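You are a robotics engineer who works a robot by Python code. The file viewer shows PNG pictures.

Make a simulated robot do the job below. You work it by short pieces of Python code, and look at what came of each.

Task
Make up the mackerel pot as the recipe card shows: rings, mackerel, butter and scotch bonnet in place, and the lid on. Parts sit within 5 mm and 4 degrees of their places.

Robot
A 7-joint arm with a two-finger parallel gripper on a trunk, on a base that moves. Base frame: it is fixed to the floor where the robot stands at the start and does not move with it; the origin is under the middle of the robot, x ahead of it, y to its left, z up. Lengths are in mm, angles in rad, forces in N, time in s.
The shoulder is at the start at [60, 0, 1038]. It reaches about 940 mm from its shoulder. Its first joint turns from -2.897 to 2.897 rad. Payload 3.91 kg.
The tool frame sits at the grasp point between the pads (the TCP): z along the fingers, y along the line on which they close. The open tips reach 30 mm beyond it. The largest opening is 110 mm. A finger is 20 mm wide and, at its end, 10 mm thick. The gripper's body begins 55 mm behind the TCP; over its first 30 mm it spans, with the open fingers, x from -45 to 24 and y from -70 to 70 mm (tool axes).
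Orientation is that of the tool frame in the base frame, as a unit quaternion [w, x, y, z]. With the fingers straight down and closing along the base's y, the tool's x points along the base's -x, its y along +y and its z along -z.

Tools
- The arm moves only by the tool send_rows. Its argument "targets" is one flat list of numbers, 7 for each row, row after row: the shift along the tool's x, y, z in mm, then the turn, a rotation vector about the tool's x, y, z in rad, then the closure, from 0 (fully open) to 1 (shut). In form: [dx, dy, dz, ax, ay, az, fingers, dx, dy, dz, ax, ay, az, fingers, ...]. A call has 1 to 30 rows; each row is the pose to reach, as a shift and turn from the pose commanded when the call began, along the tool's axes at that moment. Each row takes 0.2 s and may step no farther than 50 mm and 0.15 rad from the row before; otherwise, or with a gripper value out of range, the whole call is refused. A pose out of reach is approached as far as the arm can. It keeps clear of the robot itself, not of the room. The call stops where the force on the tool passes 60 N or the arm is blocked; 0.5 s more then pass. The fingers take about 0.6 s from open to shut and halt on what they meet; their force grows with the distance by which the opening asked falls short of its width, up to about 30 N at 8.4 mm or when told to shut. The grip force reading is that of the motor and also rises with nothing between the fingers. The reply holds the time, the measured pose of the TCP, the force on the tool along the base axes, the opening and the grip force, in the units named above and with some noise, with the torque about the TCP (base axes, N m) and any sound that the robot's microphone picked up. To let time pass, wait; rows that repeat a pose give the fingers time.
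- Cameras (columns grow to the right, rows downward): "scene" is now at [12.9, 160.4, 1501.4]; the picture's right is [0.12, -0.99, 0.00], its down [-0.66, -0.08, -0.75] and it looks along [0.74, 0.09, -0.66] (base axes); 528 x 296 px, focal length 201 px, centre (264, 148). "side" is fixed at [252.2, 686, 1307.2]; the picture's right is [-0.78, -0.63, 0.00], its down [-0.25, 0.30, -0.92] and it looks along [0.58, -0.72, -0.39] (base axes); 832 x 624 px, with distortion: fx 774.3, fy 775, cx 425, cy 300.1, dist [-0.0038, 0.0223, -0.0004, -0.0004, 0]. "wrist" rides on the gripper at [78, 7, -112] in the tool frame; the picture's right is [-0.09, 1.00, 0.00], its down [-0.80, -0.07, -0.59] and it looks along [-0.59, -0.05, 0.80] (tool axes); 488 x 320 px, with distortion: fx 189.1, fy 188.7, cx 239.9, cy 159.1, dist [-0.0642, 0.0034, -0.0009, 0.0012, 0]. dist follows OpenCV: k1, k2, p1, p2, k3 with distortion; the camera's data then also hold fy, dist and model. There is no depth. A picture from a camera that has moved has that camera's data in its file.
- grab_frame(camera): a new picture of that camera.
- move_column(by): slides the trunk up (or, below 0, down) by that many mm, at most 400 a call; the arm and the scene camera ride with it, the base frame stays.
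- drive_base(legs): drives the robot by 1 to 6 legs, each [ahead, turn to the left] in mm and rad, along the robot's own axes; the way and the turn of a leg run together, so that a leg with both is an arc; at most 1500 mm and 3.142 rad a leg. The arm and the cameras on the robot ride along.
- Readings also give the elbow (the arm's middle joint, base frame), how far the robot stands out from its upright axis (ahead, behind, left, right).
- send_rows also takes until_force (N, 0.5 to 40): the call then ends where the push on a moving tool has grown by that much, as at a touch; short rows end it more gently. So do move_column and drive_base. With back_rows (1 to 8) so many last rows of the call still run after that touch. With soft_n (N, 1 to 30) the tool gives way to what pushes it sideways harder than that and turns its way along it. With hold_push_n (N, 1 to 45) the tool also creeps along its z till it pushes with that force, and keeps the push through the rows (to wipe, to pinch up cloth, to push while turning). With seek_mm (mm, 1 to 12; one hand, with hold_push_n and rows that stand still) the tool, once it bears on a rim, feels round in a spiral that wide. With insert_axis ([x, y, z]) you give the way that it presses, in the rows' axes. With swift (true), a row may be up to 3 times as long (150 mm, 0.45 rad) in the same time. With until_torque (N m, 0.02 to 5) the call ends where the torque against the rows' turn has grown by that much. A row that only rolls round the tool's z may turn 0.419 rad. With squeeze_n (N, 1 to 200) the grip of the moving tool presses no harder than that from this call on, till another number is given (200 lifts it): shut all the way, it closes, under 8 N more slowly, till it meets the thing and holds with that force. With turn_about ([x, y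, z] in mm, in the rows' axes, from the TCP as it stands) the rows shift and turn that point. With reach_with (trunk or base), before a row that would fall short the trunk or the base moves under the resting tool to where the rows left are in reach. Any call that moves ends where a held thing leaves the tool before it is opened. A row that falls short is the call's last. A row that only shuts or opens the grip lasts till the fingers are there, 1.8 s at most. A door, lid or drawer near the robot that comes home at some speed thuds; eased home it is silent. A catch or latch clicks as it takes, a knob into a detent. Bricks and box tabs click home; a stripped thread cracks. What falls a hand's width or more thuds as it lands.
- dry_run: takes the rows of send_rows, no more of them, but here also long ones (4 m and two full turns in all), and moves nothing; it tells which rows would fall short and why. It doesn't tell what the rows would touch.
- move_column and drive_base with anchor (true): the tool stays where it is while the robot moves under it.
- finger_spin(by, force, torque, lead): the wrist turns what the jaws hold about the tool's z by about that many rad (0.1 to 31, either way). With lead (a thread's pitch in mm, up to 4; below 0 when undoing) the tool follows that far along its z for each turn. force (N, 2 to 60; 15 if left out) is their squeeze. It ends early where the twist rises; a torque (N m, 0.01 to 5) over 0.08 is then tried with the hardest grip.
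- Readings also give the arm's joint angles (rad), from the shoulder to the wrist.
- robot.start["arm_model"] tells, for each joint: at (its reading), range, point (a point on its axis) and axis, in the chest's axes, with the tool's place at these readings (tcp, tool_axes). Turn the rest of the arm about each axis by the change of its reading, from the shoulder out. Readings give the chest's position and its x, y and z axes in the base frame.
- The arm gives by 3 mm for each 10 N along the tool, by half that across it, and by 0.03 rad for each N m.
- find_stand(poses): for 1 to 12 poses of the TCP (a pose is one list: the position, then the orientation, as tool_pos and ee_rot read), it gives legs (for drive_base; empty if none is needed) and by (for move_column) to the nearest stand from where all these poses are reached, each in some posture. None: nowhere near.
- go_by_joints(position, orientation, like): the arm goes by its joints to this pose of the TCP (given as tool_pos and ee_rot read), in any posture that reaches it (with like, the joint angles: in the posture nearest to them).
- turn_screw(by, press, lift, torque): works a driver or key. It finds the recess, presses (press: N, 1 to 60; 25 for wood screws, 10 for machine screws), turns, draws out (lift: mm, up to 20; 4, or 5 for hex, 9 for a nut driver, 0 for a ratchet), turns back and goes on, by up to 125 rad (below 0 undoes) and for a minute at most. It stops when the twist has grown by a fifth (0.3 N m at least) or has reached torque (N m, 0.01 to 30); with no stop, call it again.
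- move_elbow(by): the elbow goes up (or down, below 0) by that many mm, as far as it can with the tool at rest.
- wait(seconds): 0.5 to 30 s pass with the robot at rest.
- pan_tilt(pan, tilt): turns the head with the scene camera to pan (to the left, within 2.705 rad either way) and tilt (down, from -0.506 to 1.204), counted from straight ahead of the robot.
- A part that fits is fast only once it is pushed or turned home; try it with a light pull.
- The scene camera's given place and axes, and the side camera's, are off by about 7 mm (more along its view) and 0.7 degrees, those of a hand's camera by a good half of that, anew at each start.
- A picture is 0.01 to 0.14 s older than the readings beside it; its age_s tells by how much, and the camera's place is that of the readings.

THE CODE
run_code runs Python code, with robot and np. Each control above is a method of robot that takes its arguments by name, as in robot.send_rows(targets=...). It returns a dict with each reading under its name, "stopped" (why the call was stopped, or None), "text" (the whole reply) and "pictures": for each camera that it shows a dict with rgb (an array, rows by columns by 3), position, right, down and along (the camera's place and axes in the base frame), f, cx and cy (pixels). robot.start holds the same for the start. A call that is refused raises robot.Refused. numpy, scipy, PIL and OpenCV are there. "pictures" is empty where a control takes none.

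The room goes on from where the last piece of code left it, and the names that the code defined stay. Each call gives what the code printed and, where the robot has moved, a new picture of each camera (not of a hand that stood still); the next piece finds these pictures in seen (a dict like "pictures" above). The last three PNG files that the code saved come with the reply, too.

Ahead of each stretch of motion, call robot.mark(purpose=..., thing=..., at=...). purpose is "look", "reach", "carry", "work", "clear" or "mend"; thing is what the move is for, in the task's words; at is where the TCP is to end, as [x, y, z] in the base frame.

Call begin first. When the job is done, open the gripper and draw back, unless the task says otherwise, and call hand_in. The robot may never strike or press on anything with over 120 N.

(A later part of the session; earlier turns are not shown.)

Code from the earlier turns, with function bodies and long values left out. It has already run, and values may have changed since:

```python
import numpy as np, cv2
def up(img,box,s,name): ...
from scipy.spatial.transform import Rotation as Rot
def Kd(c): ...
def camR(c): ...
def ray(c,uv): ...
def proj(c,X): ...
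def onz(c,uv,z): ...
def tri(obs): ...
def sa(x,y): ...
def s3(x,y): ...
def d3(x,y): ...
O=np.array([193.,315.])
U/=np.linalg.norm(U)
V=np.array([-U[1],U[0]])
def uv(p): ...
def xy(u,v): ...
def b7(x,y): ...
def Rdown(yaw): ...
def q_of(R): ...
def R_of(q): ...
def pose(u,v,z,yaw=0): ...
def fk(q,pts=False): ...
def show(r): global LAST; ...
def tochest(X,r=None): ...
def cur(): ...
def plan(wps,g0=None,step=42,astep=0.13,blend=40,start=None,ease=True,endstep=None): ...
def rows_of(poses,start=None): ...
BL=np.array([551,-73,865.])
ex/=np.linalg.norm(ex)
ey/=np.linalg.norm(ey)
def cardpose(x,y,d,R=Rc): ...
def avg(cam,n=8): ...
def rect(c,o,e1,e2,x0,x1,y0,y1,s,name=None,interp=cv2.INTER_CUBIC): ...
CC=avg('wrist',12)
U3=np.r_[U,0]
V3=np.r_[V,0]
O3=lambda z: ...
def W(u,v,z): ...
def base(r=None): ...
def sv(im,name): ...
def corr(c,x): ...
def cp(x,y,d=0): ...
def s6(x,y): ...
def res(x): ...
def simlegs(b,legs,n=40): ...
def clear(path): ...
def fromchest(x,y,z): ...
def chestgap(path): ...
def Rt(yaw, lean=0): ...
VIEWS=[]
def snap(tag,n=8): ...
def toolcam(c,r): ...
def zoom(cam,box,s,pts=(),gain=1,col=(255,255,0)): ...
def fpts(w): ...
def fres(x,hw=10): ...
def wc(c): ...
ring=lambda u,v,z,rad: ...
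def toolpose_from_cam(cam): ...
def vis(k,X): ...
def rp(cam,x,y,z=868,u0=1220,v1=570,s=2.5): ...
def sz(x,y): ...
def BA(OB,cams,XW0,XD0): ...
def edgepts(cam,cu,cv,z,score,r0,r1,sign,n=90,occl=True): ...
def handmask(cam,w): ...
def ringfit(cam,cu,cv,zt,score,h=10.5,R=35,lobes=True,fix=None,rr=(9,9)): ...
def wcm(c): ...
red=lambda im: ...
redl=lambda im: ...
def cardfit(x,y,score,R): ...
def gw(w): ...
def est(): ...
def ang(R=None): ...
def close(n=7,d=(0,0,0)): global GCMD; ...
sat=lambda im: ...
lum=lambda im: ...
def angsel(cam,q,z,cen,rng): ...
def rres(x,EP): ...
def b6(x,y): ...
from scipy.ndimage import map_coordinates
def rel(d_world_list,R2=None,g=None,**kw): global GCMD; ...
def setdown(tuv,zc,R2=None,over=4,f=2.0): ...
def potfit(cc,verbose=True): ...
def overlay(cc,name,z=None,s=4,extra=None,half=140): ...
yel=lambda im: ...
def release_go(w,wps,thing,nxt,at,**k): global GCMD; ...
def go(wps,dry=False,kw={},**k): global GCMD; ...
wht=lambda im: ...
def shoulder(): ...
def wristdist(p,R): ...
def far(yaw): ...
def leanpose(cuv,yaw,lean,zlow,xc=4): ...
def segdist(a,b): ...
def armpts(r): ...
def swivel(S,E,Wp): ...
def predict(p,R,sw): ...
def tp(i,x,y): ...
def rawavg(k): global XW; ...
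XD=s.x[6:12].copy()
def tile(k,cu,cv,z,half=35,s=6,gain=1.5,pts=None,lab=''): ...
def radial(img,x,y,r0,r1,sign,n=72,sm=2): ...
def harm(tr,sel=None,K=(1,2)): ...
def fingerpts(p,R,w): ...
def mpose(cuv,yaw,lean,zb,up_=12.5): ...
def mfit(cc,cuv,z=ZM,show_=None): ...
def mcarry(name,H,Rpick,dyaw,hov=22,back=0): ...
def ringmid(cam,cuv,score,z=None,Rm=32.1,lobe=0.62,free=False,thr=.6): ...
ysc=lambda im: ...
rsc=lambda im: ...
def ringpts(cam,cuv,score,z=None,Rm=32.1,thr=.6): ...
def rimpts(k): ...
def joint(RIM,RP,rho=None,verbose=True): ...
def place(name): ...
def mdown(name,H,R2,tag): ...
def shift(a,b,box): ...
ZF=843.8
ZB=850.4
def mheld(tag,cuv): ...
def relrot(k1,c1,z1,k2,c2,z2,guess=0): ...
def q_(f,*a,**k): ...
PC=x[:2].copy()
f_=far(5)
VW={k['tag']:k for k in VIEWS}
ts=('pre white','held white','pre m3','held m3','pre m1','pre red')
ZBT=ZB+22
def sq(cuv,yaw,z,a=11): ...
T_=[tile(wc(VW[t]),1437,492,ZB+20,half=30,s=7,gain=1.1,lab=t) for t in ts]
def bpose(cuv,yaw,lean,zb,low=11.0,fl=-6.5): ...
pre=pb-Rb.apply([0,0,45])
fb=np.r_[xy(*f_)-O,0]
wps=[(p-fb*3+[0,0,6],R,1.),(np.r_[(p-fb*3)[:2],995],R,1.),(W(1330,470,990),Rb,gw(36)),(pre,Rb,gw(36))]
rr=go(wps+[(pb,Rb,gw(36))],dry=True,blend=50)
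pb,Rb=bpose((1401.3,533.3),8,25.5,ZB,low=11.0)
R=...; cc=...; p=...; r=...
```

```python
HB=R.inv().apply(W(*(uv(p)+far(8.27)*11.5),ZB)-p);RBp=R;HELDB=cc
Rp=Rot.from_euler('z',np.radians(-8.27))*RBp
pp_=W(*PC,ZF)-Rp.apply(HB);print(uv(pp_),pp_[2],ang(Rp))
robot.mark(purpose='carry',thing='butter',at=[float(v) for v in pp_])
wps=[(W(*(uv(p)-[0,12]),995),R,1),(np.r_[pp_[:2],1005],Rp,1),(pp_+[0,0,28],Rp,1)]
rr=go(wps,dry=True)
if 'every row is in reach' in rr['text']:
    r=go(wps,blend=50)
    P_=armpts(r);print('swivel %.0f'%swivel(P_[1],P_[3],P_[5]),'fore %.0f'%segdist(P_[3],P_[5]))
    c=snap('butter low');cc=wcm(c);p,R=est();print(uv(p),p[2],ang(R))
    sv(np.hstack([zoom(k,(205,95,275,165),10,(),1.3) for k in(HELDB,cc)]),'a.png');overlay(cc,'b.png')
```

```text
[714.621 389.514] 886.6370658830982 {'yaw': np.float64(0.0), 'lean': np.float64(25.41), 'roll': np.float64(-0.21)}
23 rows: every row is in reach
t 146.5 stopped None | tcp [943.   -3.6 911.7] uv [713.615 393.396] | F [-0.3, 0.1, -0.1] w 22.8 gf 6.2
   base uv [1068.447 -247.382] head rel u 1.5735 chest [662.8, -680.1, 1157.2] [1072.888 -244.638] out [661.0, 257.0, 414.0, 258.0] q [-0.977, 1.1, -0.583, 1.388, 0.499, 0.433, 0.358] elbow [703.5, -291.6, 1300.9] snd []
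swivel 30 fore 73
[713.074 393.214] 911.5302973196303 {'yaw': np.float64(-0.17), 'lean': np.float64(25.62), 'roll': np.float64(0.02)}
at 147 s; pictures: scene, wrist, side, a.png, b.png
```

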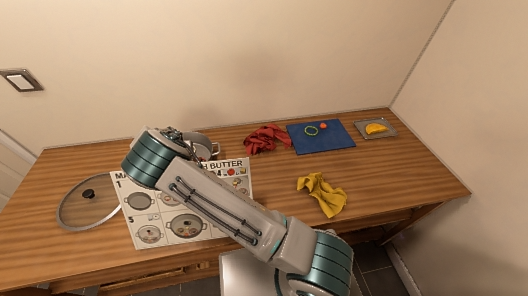

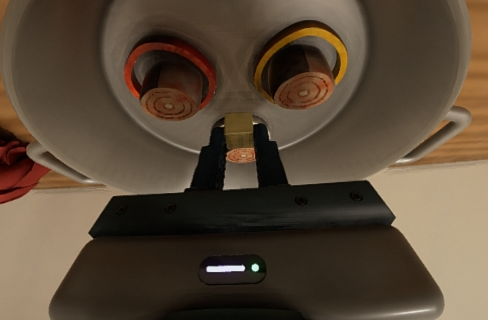

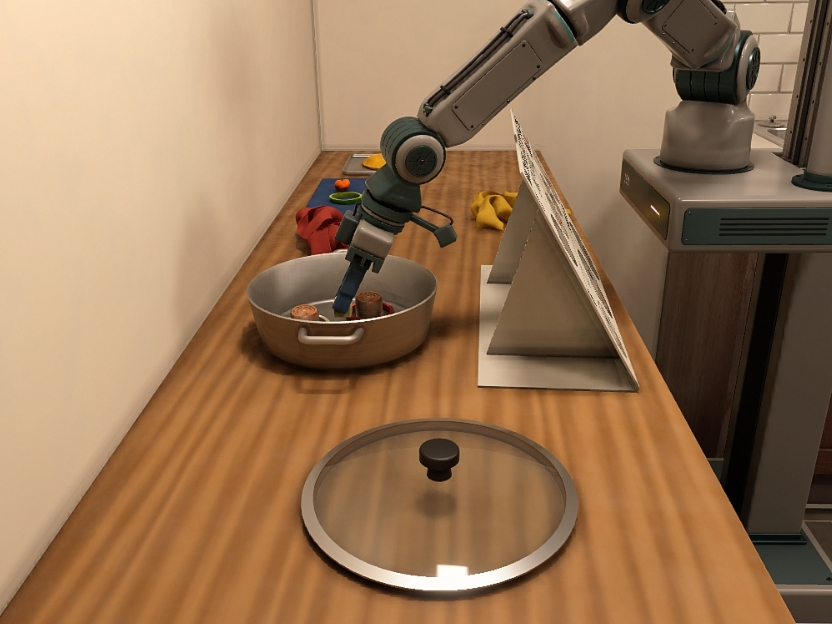

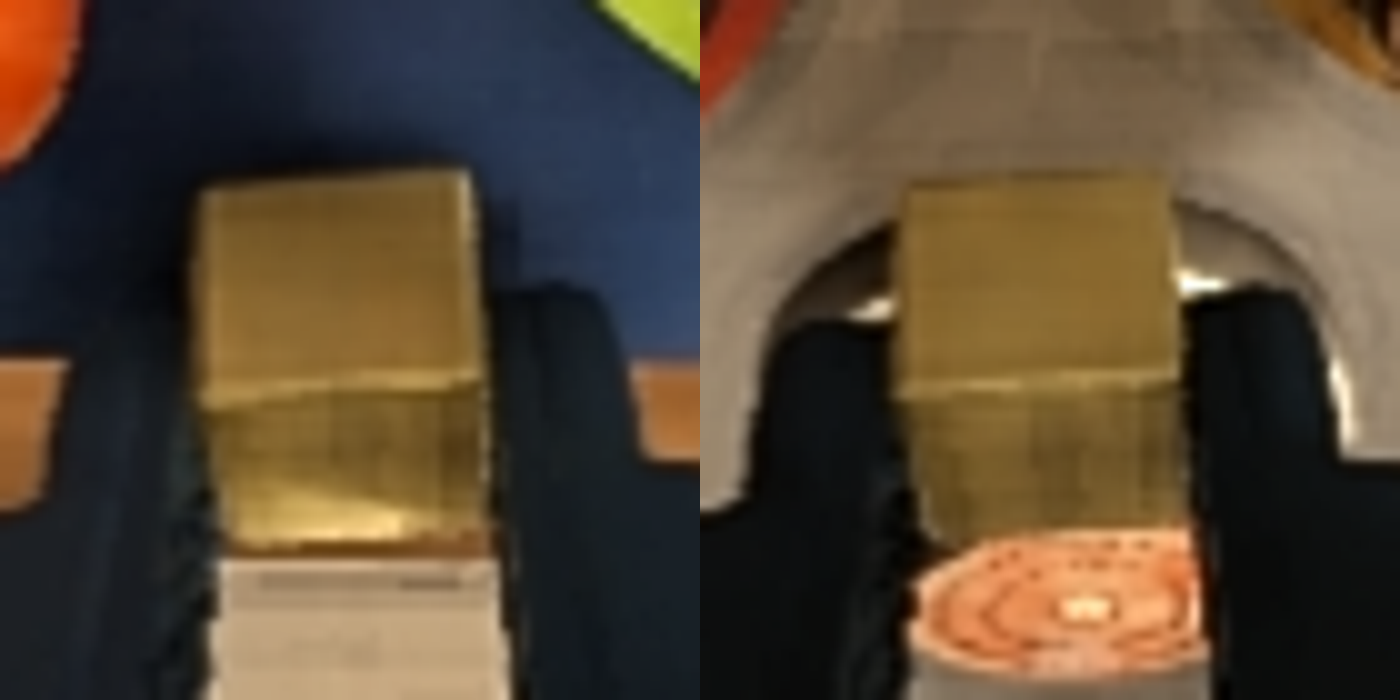

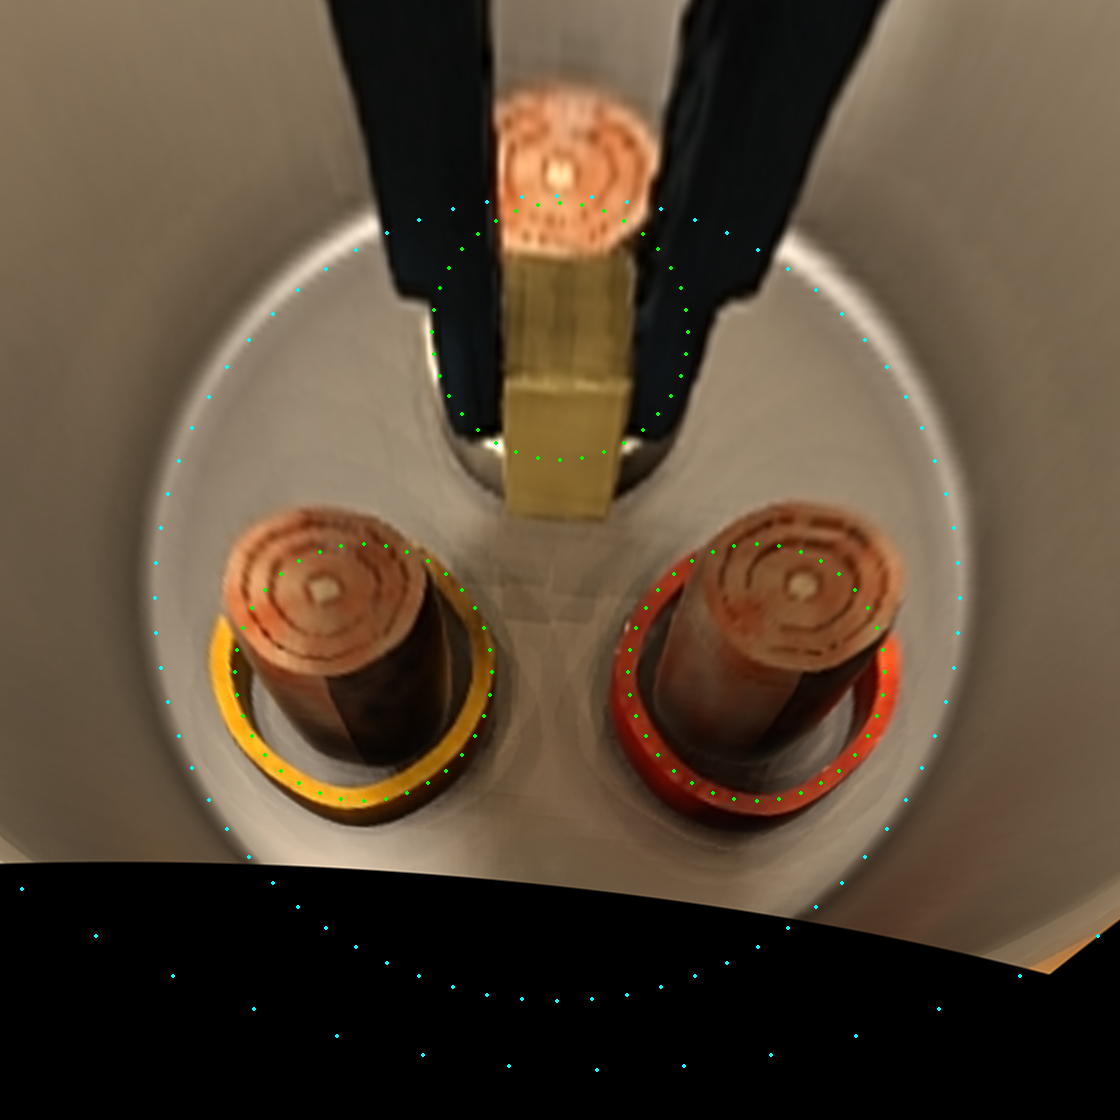

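```python
r=setdown(uv(pp_)+[0.3,0],pp_[2],Rp,over=3,f=1.8)
p,R=est();print(uv(pp_),pp_[2],'->',uv(p),p[2],ang(R))
P_=armpts(r);print('fore %.0f'%segdist(P_[3],P_[5]))
c=snap('butter down');cc=wcm(c)
cube=np.vstack([sq(PC,0,ZF+22),sq(PC,0,ZF)])
sv(zoom(cc,(205,95,275,165),10,proj(cc,cube),1.3),'a.png');overlay(cc,'b.png');
print(ringmid(cc,place('red'),rsc,Rm=31.8),ringmid(cc,place('yellow'),ysc,Rm=31.8))
```

```text
t 149.3 stopped stopped in row 11: the force on the tool changed by as much as was asked; the commanded pose now lies on the row's line, as far along as the tool got | tcp [941.9  -7.2 885.1] uv [715.768 390.308] | F [-0.9, -0.4, 1.0] w 22.8 gf 6.2
   base uv [1068.447 -247.382] head rel u 1.5735 chest [662.8, -680.0, 1157.1] [1072.809 -244.576] out [658.0, 257.0, 412.0, 258.0] q [-0.96, 1.136, -0.553, 1.384, 0.508, 0.401, 0.354] elbow [708.1, -286.2, 1285.2] snd []
[714.621 389.514] 886.6370658830982 -> [715.923 390.076] 885.1003033471923 {'yaw': np.float64(-0.21), 'lean': np.float64(25.02), 'roll': np.float64(-0.06)}
fore 57
(array([ 1.13, -0.6 , 32.07]), 45, np.float64(0.16)) (array([-2.24,  1.76, 32.22]), 56, np.float64(0.11))
at 149 s; pictures: scene, wrist, side, a.png, b.png
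```

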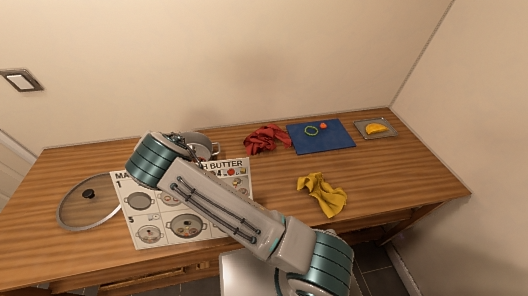

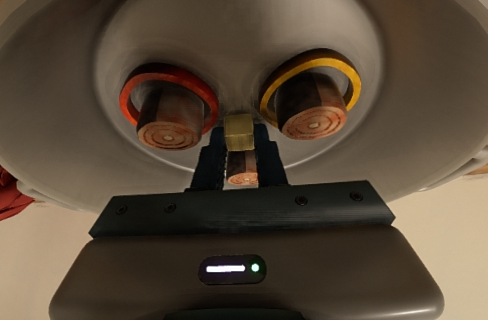

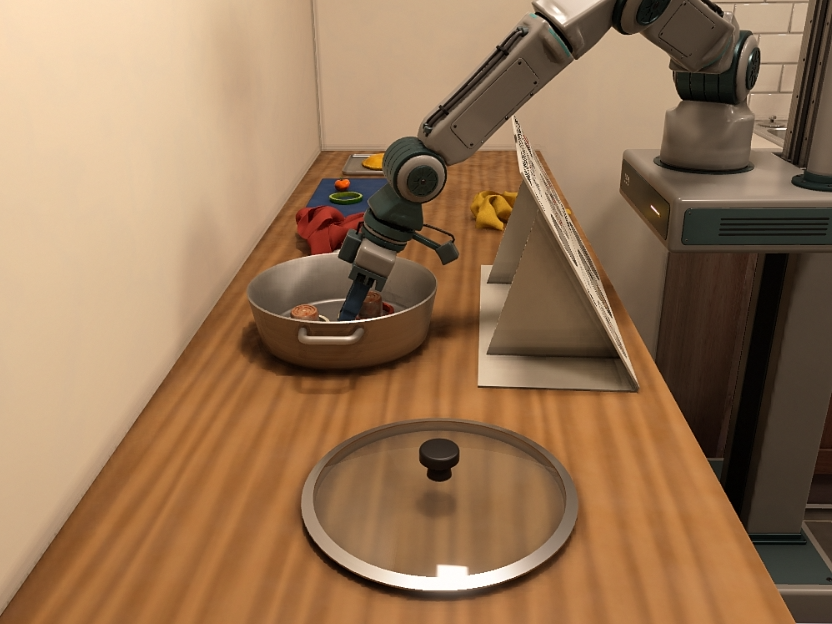

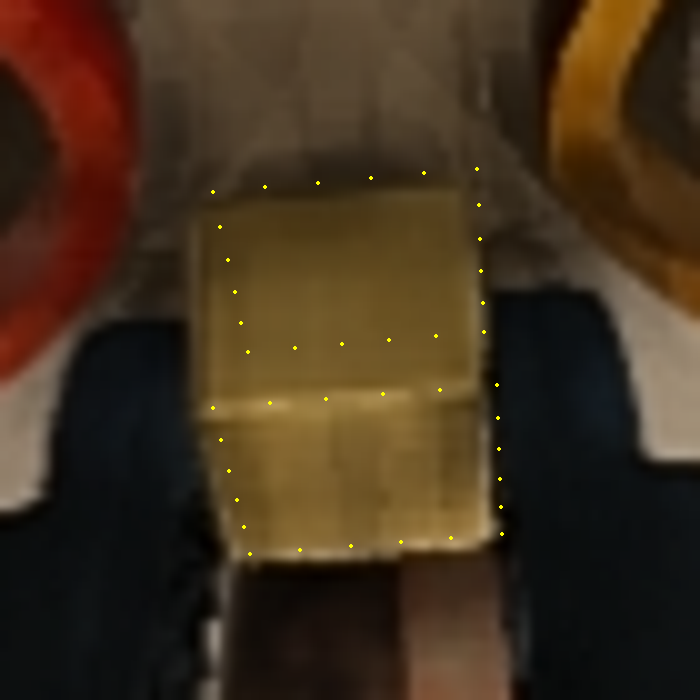

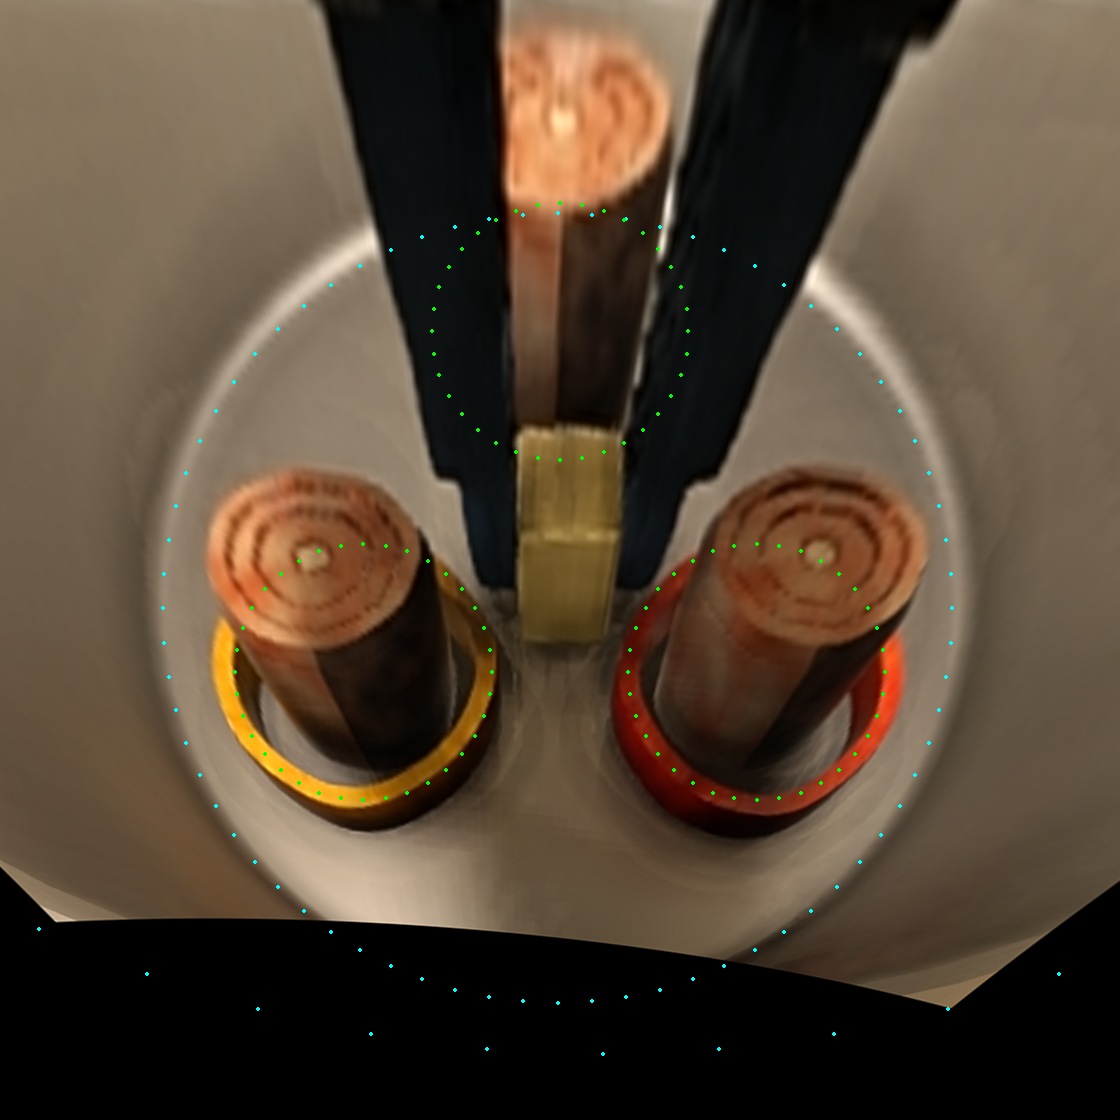

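```python
VW={k['tag']:k for k in VIEWS}
def bt(t,x,y,i,s=7,half=30):
    x-=420*(i%3);y-=420*(i//3);return wc(VW[t]),proj(wc(VW[t]),W(1437-half+x/s,492+half-y/s,ZB+20))[0]
tip=[bt('pre white',215,110,0),bt('held white',630,46,1),bt('pre m3',1096,148,2),bt('pre m1',566,494,4),(wc(VW['pre butter']),proj(wc(VW['pre butter']),W(1407+(1017-672)/11.2,522-170/11.2,ZB+20))[0])]
bas=[bt('pre white',208,218,0),bt('held white',630,203,1),bt('pre m3',1049,233,2),bt('held m3',222,636,3),bt('pre m1',610,628,4),(wc(VW['pre butter']),proj(wc(VW['pre butter']),W(1407+(1002-672)/11.2,522-350/11.2,ZB+20))[0])]
for nm,o in(('tip',tip),('base',bas)):
    X,e=tri(o);print(nm,uv(X),X[2]-ZB,e)
# visual hull of the bonnet from all board views
def bmask(k):
    im=k['rgbf'];m=((im[...,0]-im[...,2])/(im.sum(-1)+15)>0.42)&(im[...,0]>1.7*im[...,1]);m|=(im[...,1]>im[...,2]*1.8)&(im[...,1]>im[...,0]*.8)
    return cv2.morphologyEx(m.astype(np.uint8),cv2.MORPH_CLOSE,np.ones((3,3),np.uint8))
gu,gv,gz=np.meshgrid(np.arange(1412,1462,.7),np.arange(466,518,.7),np.arange(0,36,1.),indexing='ij')
G3=np.c_[O+np.outer(gu.ravel(),U)+np.outer(gv.ravel(),V),gz.ravel()+ZB];occ=np.ones(len(G3));tl=[]
for t in('pre white','held white','pre m3','pre m1','pre butter','held butter','pre red'):
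    k=wcm(VW[t]);m=(bmask(k)|k['mask']).astype(np.float32);q=proj(k,G3);occ=np.minimum(occ,map_coordinates(m,[q[:,1],q[:,0]],order=1,cval=1))
    q0_=proj(k,W(1437,491,ZB+14))[0].astype(int);tl.append(cv2.resize(zoom(k,(q0_[0]-35,q0_[1]-35,q0_[0]+35,q0_[1]+35),4,(),1.2),(200,200)))
occ=(occ>.5).reshape(gu.shape)
for z in range(2,34,3):
    m=occ[:,:,z]
    if m.any(): print(z,'centre %.1f %.1f'%(gu[:,:,z][m].mean(),gv[:,:,z][m].mean()),'du %.1f dv %.1f'%(np.ptp(gu[:,:,z][m])+.7,np.ptp(gv[:,:,z][m])+.7))
sv(np.hstack(tl),'a.png')
sv(zoom(corr(VW['pre m1']['side'],XD),(328,172,358,198),25,proj(corr(VW['pre m1']['side'],XD),[W(1437,491,ZB+h) for h in range(0,40,5)]),1.2),'b.png')
im=rect(CC,BL,ex,ey,295,435,-10,120,9);sv(cv2.resize(im[880:1030,538:688]*1.3,None,fx=5,fy=5,interpolation=cv2.INTER_CUBIC),'c.png')
```

```text
tip [1434.995  491.511] 34.3819634831616 [array([-0.1,  0.1]), array([ 0.4, -0.9]), array([-1.4,  1.2]), array([ 0. , -0.5]), array([ 0.3, -0.5])]
base [1435.901  488.058] 23.0232545823676 [array([ 0.3, -0.2]), array([ 0.9, -1.6]), array([-1. ,  1.2]), array([-0.8, -0.5]), array([-0.2, -0.3]), array([0.1, 0. ])]
2 centre 1437.6 497.1 du 32.2 dv 32.2
5 centre 1436.9 494.5 du 32.2 dv 33.6
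8 centre 1436.6 492.2 du 30.8 dv 33.6
11 centre 1436.2 490.3 du 31.5 dv 33.6
14 centre 1435.7 488.6 du 30.8 dv 33.6
17 centre 1435.1 487.1 du 30.1 dv 32.9
20 centre 1434.3 485.3 du 27.3 dv 32.9
23 centre 1433.8 483.5 du 23.1 dv 32.2
26 centre 1433.3 481.5 du 20.3 dv 30.8
29 centre 1433.1 479.4 du 17.5 dv 28.7
32 centre 1432.9 477.1 du 14.0 dv 26.6
at 149 s; pictures: a.png, b.png, c.png
```

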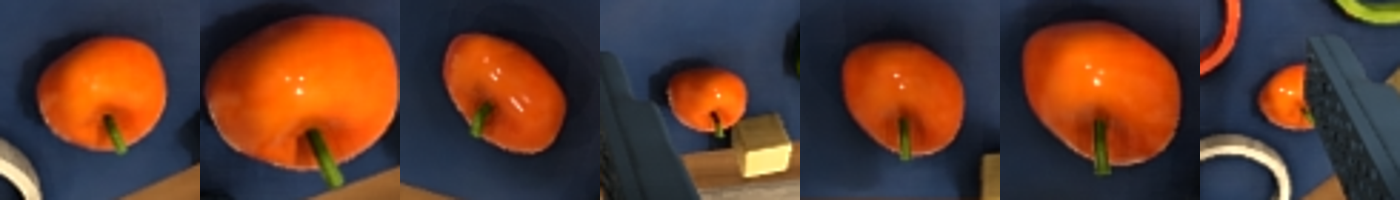

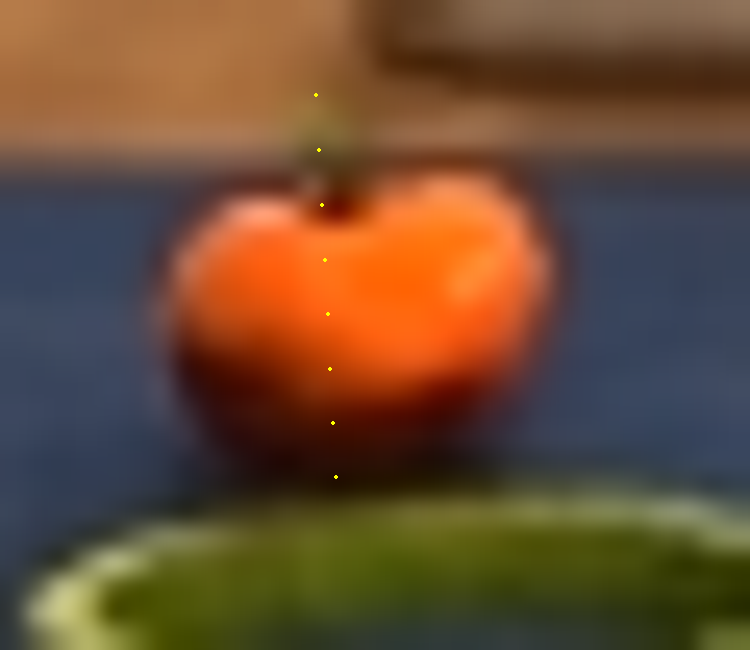

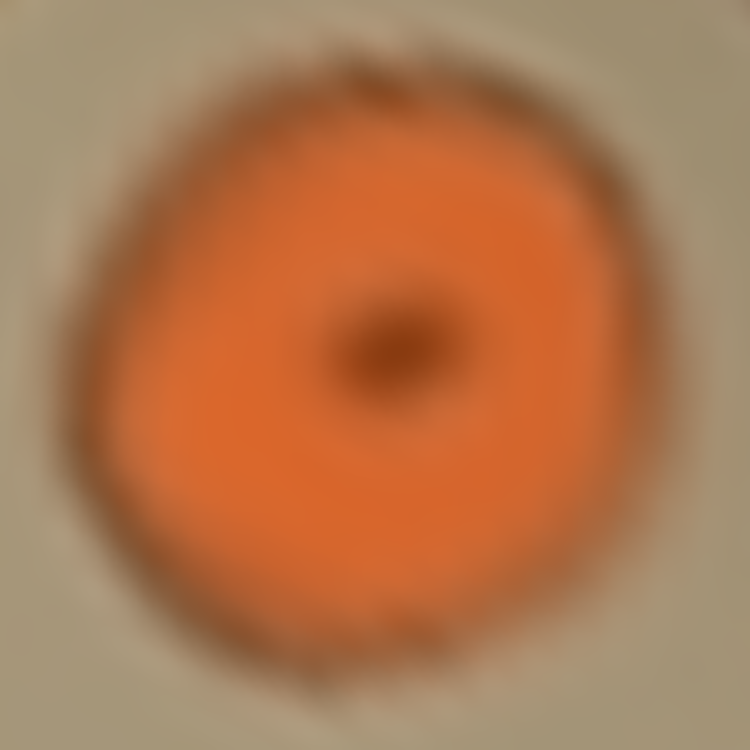

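```python
def npose(cuv,yaw,lean,zb,low=8.5):
    a=np.radians(lean);R=Rt(yaw,lean);hc=16;zt=low+10*abs(np.sin(a));along=(hc-zt)/np.cos(a)
    return W(*cuv,zb+hc)-R.apply([0,0,30-along]),R
for psi in(15,0,-15,-28,-40,-55):
    for lean in np.arange(6,30,1.):
        a,Ra=npose((1435.6,488),psi,lean,ZB)
        if wristdist(a,Ra)<=714: break
    b,Rb_=npose(place('bonnet'),psi-88,lean,ZF);b2,Rb2=npose(place('bonnet'),psi,lean,ZF)
    print(psi,lean,'turned',[predict(b,Rb_,sw) for sw in(30,45,55)],'not turned',[predict(b2,Rb2,sw) for sw in(20,30)])
for k in VIEWS[-14:]:
    P_=armpts(k['r']);print(k['tag'],'yaw %.0f'%ang(R_of(k['r']['ee_rot']))['yaw'],'swivel %.0f'%swivel(P_[1],P_[3],P_[5]),'fore %.0f'%segdist(P_[3],P_[5]),predict(np.array(k['r']['tool_pos']),R_of(k['r']['ee_rot']),swivel(P_[1],P_[3],P_[5])))
```

```text
15 20.0 turned [(658, 48, 206), (658, 34, 208), (658, 25, 208)] not turned [(557, 42, 269), (557, 35, 273)]
0 16.0 turned [(665, 59, 193), (665, 45, 193), (665, 34, 192)] not turned [(578, 50, 261), (578, 43, 265)]
-15 14.0 turned [(671, 65, 183), (671, 50, 181), (671, 39, 179)] not turned [(595, 55, 253), (595, 48, 256)]
-28 14.0 turned [(677, 67, 172), (677, 53, 170), (677, 41, 167)] not turned [(606, 56, 247), (606, 49, 249)]
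-40 14.0 turned [(682, 70, 164), (682, 55, 161), (682, 43, 158)] not turned [(617, 58, 239), (617, 50, 241)]
-55 16.0 turned [(692, 69, 146), (692, 55, 143), (692, 44, 140)] not turned [(632, 57, 227), (632, 50, 230)]
pre m2 yaw -11 swivel 16 fore 350 (681, 350, 298)
held m2 yaw -11 swivel 16 fore 340 (690, 340, 292)
m low yellow yaw 1 swivel 21 fore 95 (665, 95, 204)
m down yellow yaw 0 swivel 21 fore 79 (668, 79, 190)
pre m1 yaw -4 swivel 10 fore 355 (695, 354, 300)
held m1 yaw -5 swivel 10 fore 342 (706, 341, 292)
m low red yaw -91 swivel 47 fore 75 (673, 74, 172)
m down red yaw -91 swivel 47 fore 61 (677, 61, 159)
pre nudge yaw 5 swivel 21 fore 101 (656, 101, 193)
nudged yaw 5 swivel 21 fore 92 (663, 92, 177)
pre butter yaw 8 swivel 1 fore 317 (690, 317, 277)
held butter yaw 8 swivel 3 fore 287 (713, 287, 256)
butter low yaw -0 swivel 30 fore 73 (610, 73, 243)
butter down yaw -0 swivel 29 fore 57 (611, 58, 227)
at 149 s; pictures: none, as the robot has not moved
```

```python
def npose(cuv,yaw,lean,zb,low=8.0,fl=5):
    R=Rt(yaw,-lean);corner=W(*(np.array(cuv)+far(yaw)*fl),zb+low);return corner-R.apply([-10,0,30]),R
for psi in(100,105,110,115):
    for lean in(16,18,20,22):
        a,Ra=npose((1435.6,488),psi,lean,ZB);b,Rb_=npose(place('bonnet'),psi-88,lean,ZF)
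        print(psi,lean,round(wristdist(a,Ra)),predict(b,Rb_,25))
pn,Rn=npose((1435.6,488),108,21,ZB);p,R=est()
pre=pn-Rn.apply([0,0,50])
wps=[(np.r_[p[:2],995],R,gw(28)),(W(1370,470,995),Rn,gw(50)),(pre,Rn,gw(50))]
go(wps+[(pn,Rn,gw(50))],dry=True,blend=50);
```

```text
100 16 732 (684, 82, 152)
100 18 728 (692, 79, 140)
100 20 723 (699, 74, 127)
100 22 719 (707, 68, 113)
105 16 728 (686, 80, 150)
105 18 723 (694, 77, 138)
105 20 718 (702, 72, 125)
105 22 714 (709, 65, 110)
110 16 724 (687, 79, 150)
110 18 718 (695, 75, 137)
110 20 713 (703, 69, 124)
110 22 708 (711, 62, 108)
115 16 720 (688, 77, 150)
115 18 714 (696, 73, 137)
115 20 709 (704, 68, 123)
115 22 703 (712, 60, 108)
23 rows: every row is in reach
at 149 s; pictures: scene, wrist, side
```

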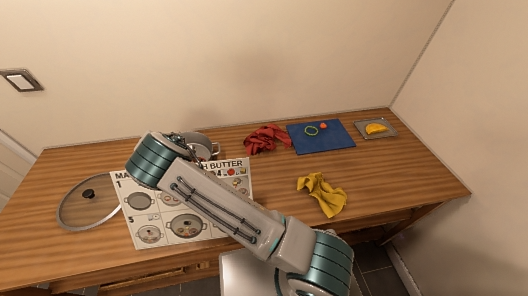

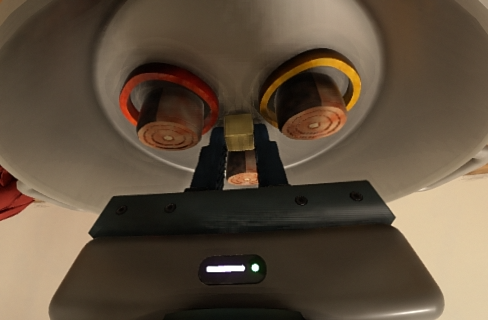

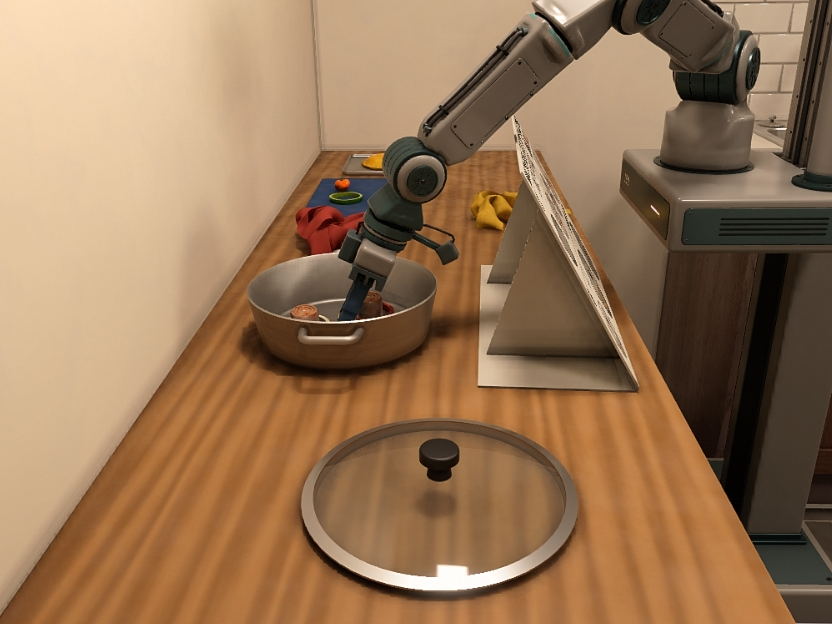

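```python
p,R=est();d=R.inv().apply(np.r_[-0.9*U-0.3*V,0.9]);d=[float(v) for v in d]
robot.mark(purpose='clear',thing='butter',at=[float(p[0]),float(p[1]),995.])
r=show(robot.send_rows(targets=[*d,0,0,0,1.0,*d,0,0,0,gw(27.5)]));GCMD=gw(27.5)
c=snap('butter free');cc=wcm(c);A=zoom(cc,(205,95,275,165),10,proj(cc,cube),1.3)
pn,Rn=npose((1435.6,488),108,19,ZB);p,R=est();pre=pn-Rn.apply([0,0,50])
robot.mark(purpose='reach',thing='scotch bonnet',at=[float(v) for v in pn])
wps=[(np.r_[p[:2],995],R,gw(27.5)),(W(1370,470,995),Rn,gw(50)),(pre,Rn,gw(50))]
r=go(wps,blend=50)
c=snap('pre bonnet');cc=wcm(c);p,R=est();print(uv(pre),pre[2],'->',uv(p),p[2],ang(R));print('camera',uv(cc['position']),cc['position'][2])
sv(np.hstack([A,cv2.resize(tile(cc,1435.6,488,ZB+16,half=25,s=14,gain=1.1),(700,700))]),'a.png')
```

```text
t 150.4 stopped None | tcp [940.3  -8.6 886.8] uv [715.882 388.185] | F [0.6, 0.6, 0.2] w 28.8 gf 0.1
   base uv [1068.447 -247.382] head rel u 1.5735 chest [662.8, -680.0, 1157.2] [1072.809 -244.576] out [657.0, 257.0, 413.0, 258.0] q [-0.963, 1.134, -0.557, 1.386, 0.506, 0.401, 0.358] elbow [707.0, -286.3, 1288.0] snd []
t 155.4 stopped None | tcp [1445.7 -500.2  936.9] uv [1414.618  482.354] | F [-0.2, -0.3, 0.4] w 49.5 gf 0.0
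   base uv [1068.447 -247.382] head rel u 1.5735 chest [663.0, -680.3, 1156.9] [1073.169 -244.604] out [781.0, 257.0, 258.0, 401.0] q [0.386, 1.236, -0.068, 0.777, -0.225, 0.92, -2.168] elbow [1067.7, -545.1, 1247.5] snd []
[1415.066  481.328] 937.2971675925169 -> [1415.509  482.74 ] 936.4808329594146 {'yaw': np.float64(108.25), 'lean': np.float64(-18.89), 'roll': np.float64(0.29)}
camera [1455.534  487.283] 1066.8982630653845
at 155 s; pictures: scene, wrist, side, a.png
```

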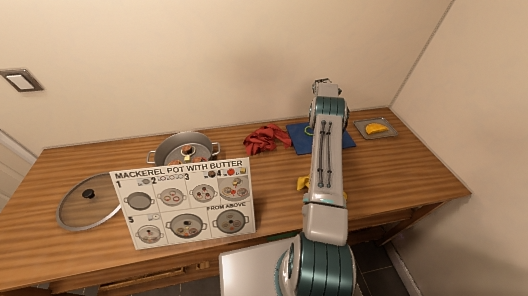

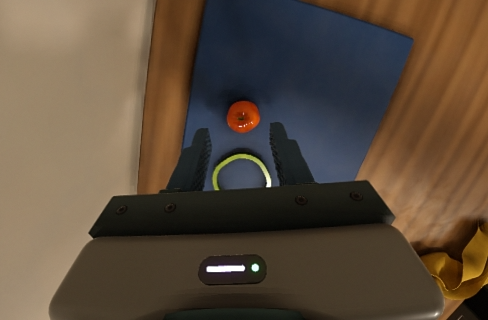

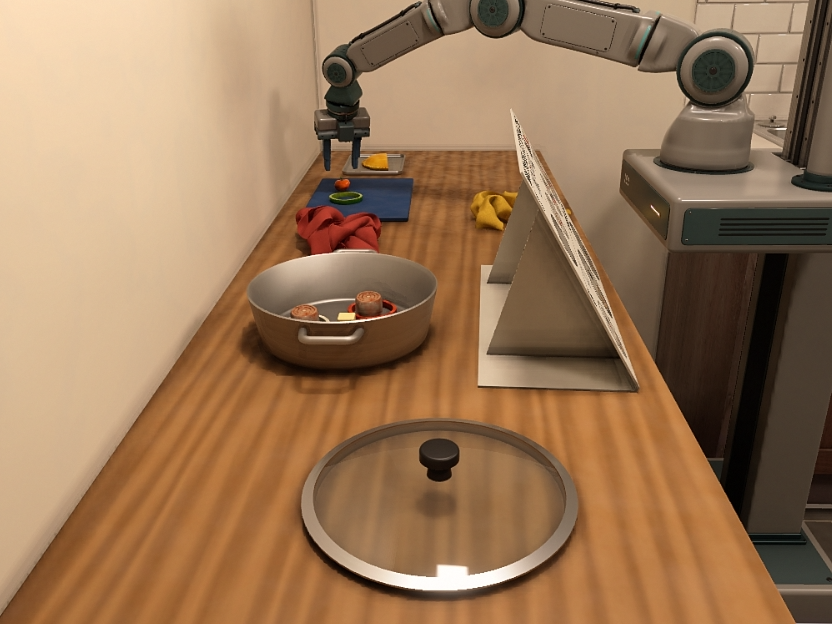

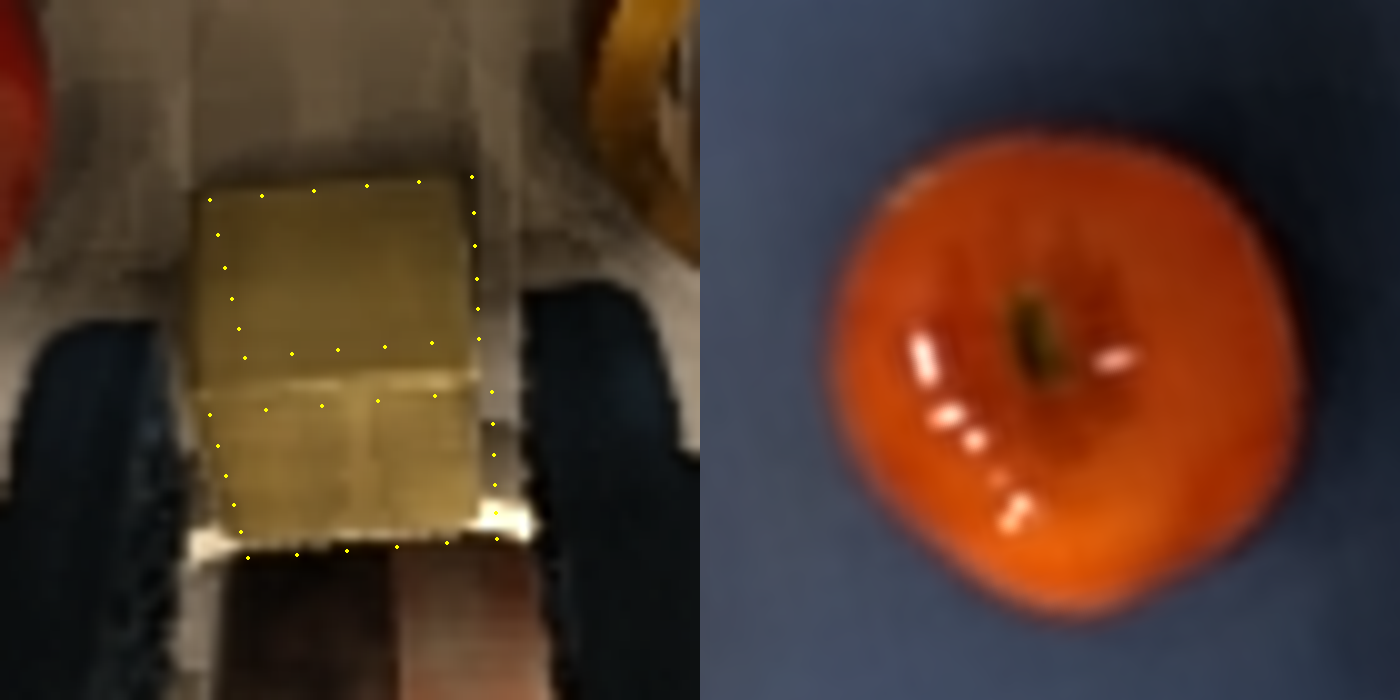

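```python
def outline(score,x,y,r0,r1,n=180,sm=1.5):
    for it in range(3):
        tr=radial(score,x,y,r0,r1,-1,n=n,sm=sm);k=harm(tr,K=(1,2,3,4,5));x+=k[1];y-=k[2]
    return tr,x,y,k
def bonnet_outline(cam,cuv,z):
    ti=rect(cam,O3(z),U3,V3,cuv[0]-25,cuv[0]+25,cuv[1]-25,cuv[1]+25,8)
    tr,x,y,k=outline(ti[...,0]-ti[...,2],200,200,100,165);return tr[:,1]/8,np.array([cuv[0]-25+(x+.5)/8,cuv[1]+25-(y+.5)/8]),k/8
im=rect(CC,BL,ex,ey,295,435,-10,120,9)
cards=[]
for sc_ in(im[...,0]-im[...,2],im[...,0]-im[...,1],-im[...,2],-im[...,1]):
    tr,x_,y_,k=outline(sc_,612,954,42,75,sm=1);cards.append(tr[:,1]*.2852);print('card',round(x_,1),round(y_,1),(k*.2852).round(2))
rb,cenb,k=bonnet_outline(cc,(1436.5,487),ZB+16);print('real',cenb,k.round(2))
def match(a,b):
    A=np.fft.rfft(a);B=np.fft.rfft(b);angs=np.arange(0,360,.5);ks=np.arange(2,8)
    sc=[np.real(np.sum(np.conj(A[ks])*B[ks]*np.exp(1j*ks*np.radians(t))))/np.linalg.norm(A[ks])/np.linalg.norm(B[ks]) for t in angs];i=np.argmax(sc);return angs[i],round(sc[i],2)
print([match(a,rb) for a in cards]);CARDB=cards
sv(np.hstack([cv2.resize(im[880:1030,538:688]*1.3,(600,600),interpolation=cv2.INTER_CUBIC),np.rot90(rect(cc,O3(ZB+16),U3,V3,cenb[0]-21.4,cenb[0]+21.4,cenb[1]-21.4,cenb[1]+21.4,600/42.79),-1)[:600,:600]*1.2]),'a.png')
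```

```text
card 612.3 954.1 [15.38  0.05 -0.    0.    0.37 -0.34 -0.18  0.11  0.11 -0.32  0.12]
card 611.7 953.9 [15.49  0.03  0.06  0.05  0.34 -0.27 -0.18  0.02  0.18 -0.21 -0.  ]
card 611.5 953.8 [17.71  0.   -0.01 -0.18  0.65 -0.07 -0.15 -0.04 -0.19 -0.25 -0.16]
card 611.5 953.8 [17.8  -0.01  0.   -0.19  0.63 -0.07 -0.13 -0.07 -0.2  -0.22 -0.13]
real [1436.904  486.845] [16.54 -0.01 -0.   -0.13 -0.55 -0.13  0.21 -0.04 -0.1  -0.12 -0.33]
[(np.float64(88.0), np.float64(0.87)), (np.float64(81.0), np.float64(0.87)), (np.float64(78.0), np.float64(0.94)), (np.float64(78.0), np.float64(0.92))]
at 155 s; pictures: a.png
```

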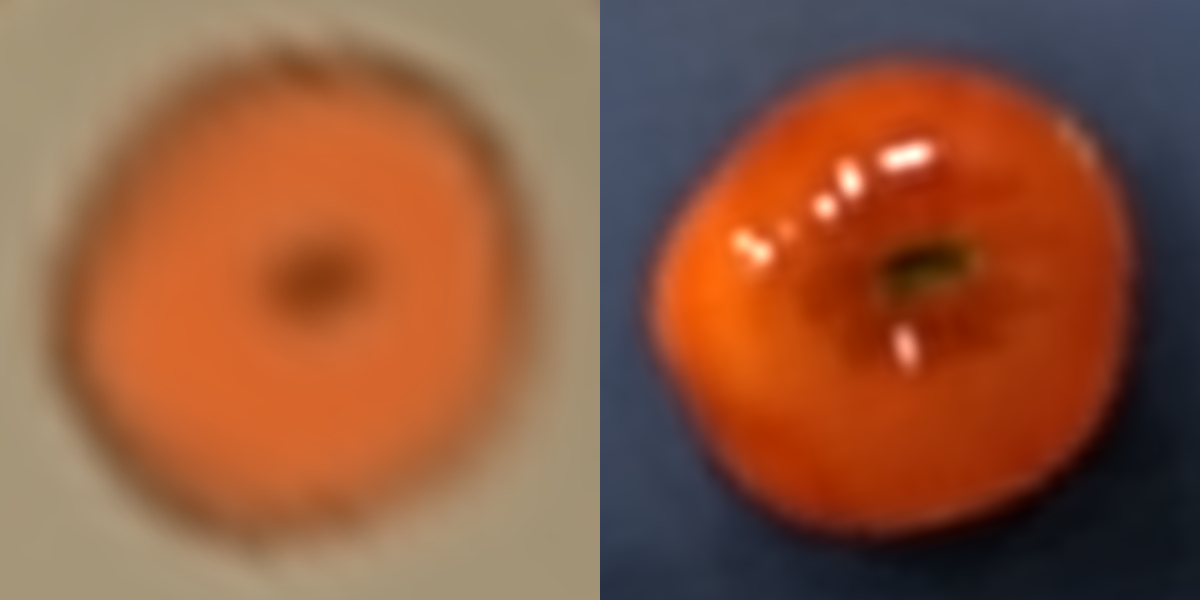

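```python
PREB=cc;rb_pre=rb
pn,Rn=npose((1436.5,487.1),104,20.5,ZB,low=8.8);print(wristdist(pn,Rn))
r=go([(pn,Rn,gw(48))],step=18)
p,R=est();print(uv(pn),pn[2],'->',uv(p),p[2],ang(R))
if not r['stopped'] and np.linalg.norm(p-pn)<3.5:
    c=snap('at bonnet');ATB=wcm(c);rb0,cen0,k=bonnet_outline(ATB,(1436.5,487),ZB+16);print(cen0,k.round(2),match(rb_pre,rb0))
    r=close(5)
    c=snap('held bonnet');cc=wcm(c);p,R=est();print(uv(p),p[2],ang(R),'low corner',(p+R.apply([-10,0,30]))[2]-ZB)
    rb1,cen1,k=bonnet_outline(cc,(1436.5,487),ZB+16);print(cen1,k.round(2),match(rb0,rb1))
    sv(np.hstack([tile(k_,1436.5,487,ZB+16,half=25,s=14,gain=1.2) for k_ in(ATB,cc)]),'a.png')
```

```text
717.3596244931539
t 157.2 stopped None | tcp [1458.  -509.1  891.8] uv [1429.212  486.537] | F [0.2, 0.0, -0.6] w 49.6 gf 0.0
   base uv [1068.447 -247.382] head rel u 1.5735 chest [663.1, -680.2, 1156.8] [1073.152 -244.464] out [785.0, 257.0, 258.0, 411.0] q [0.387, 1.37, -0.101, 0.635, -0.232, 0.932, -2.089] elbow [1078.5, -541.8, 1194.8] snd []
[1430.543  485.615] 890.8022394900465 -> [1429.777  486.1  ] 890.5567413897734 {'yaw': np.float64(104.11), 'lean': np.float64(-20.59), 'roll': np.float64(-0.04)}
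[1436.165  487.195] [16.66 -0.01 -0.01  0.17 -0.63 -0.01  0.25 -0.02 -0.25 -0.09 -0.31] (np.float64(3.0), np.float64(0.92))
t 159.3 stopped None | tcp [1457.9 -509.3  891.7] uv [1429.308  486.335] | F [-0.4, 0.8, -0.1] w 32.1 gf 4.9
   base uv [1068.447 -247.382] head rel u 1.5735 chest [663.0, -680.2, 1156.9] [1073.09  -244.542] out [785.0, 257.0, 258.0, 411.0] q [0.387, 1.37, -0.101, 0.632, -0.232, 0.935, -2.089] elbow [1078.5, -541.8, 1194.8] snd []
[1429.663  486.155] 891.1977501383357 {'yaw': np.float64(104.06), 'lean': np.float64(-20.53), 'roll': np.float64(0.0)} low corner 9.196047535032221
[1436.384  486.854] [15.98 -0.01 -0.    0.98 -0.14 -0.59  0.91 -0.11 -0.6   0.26 -0.41] (np.float64(11.5), np.float64(0.74))
at 159 s; pictures: scene, wrist, side, a.png
```

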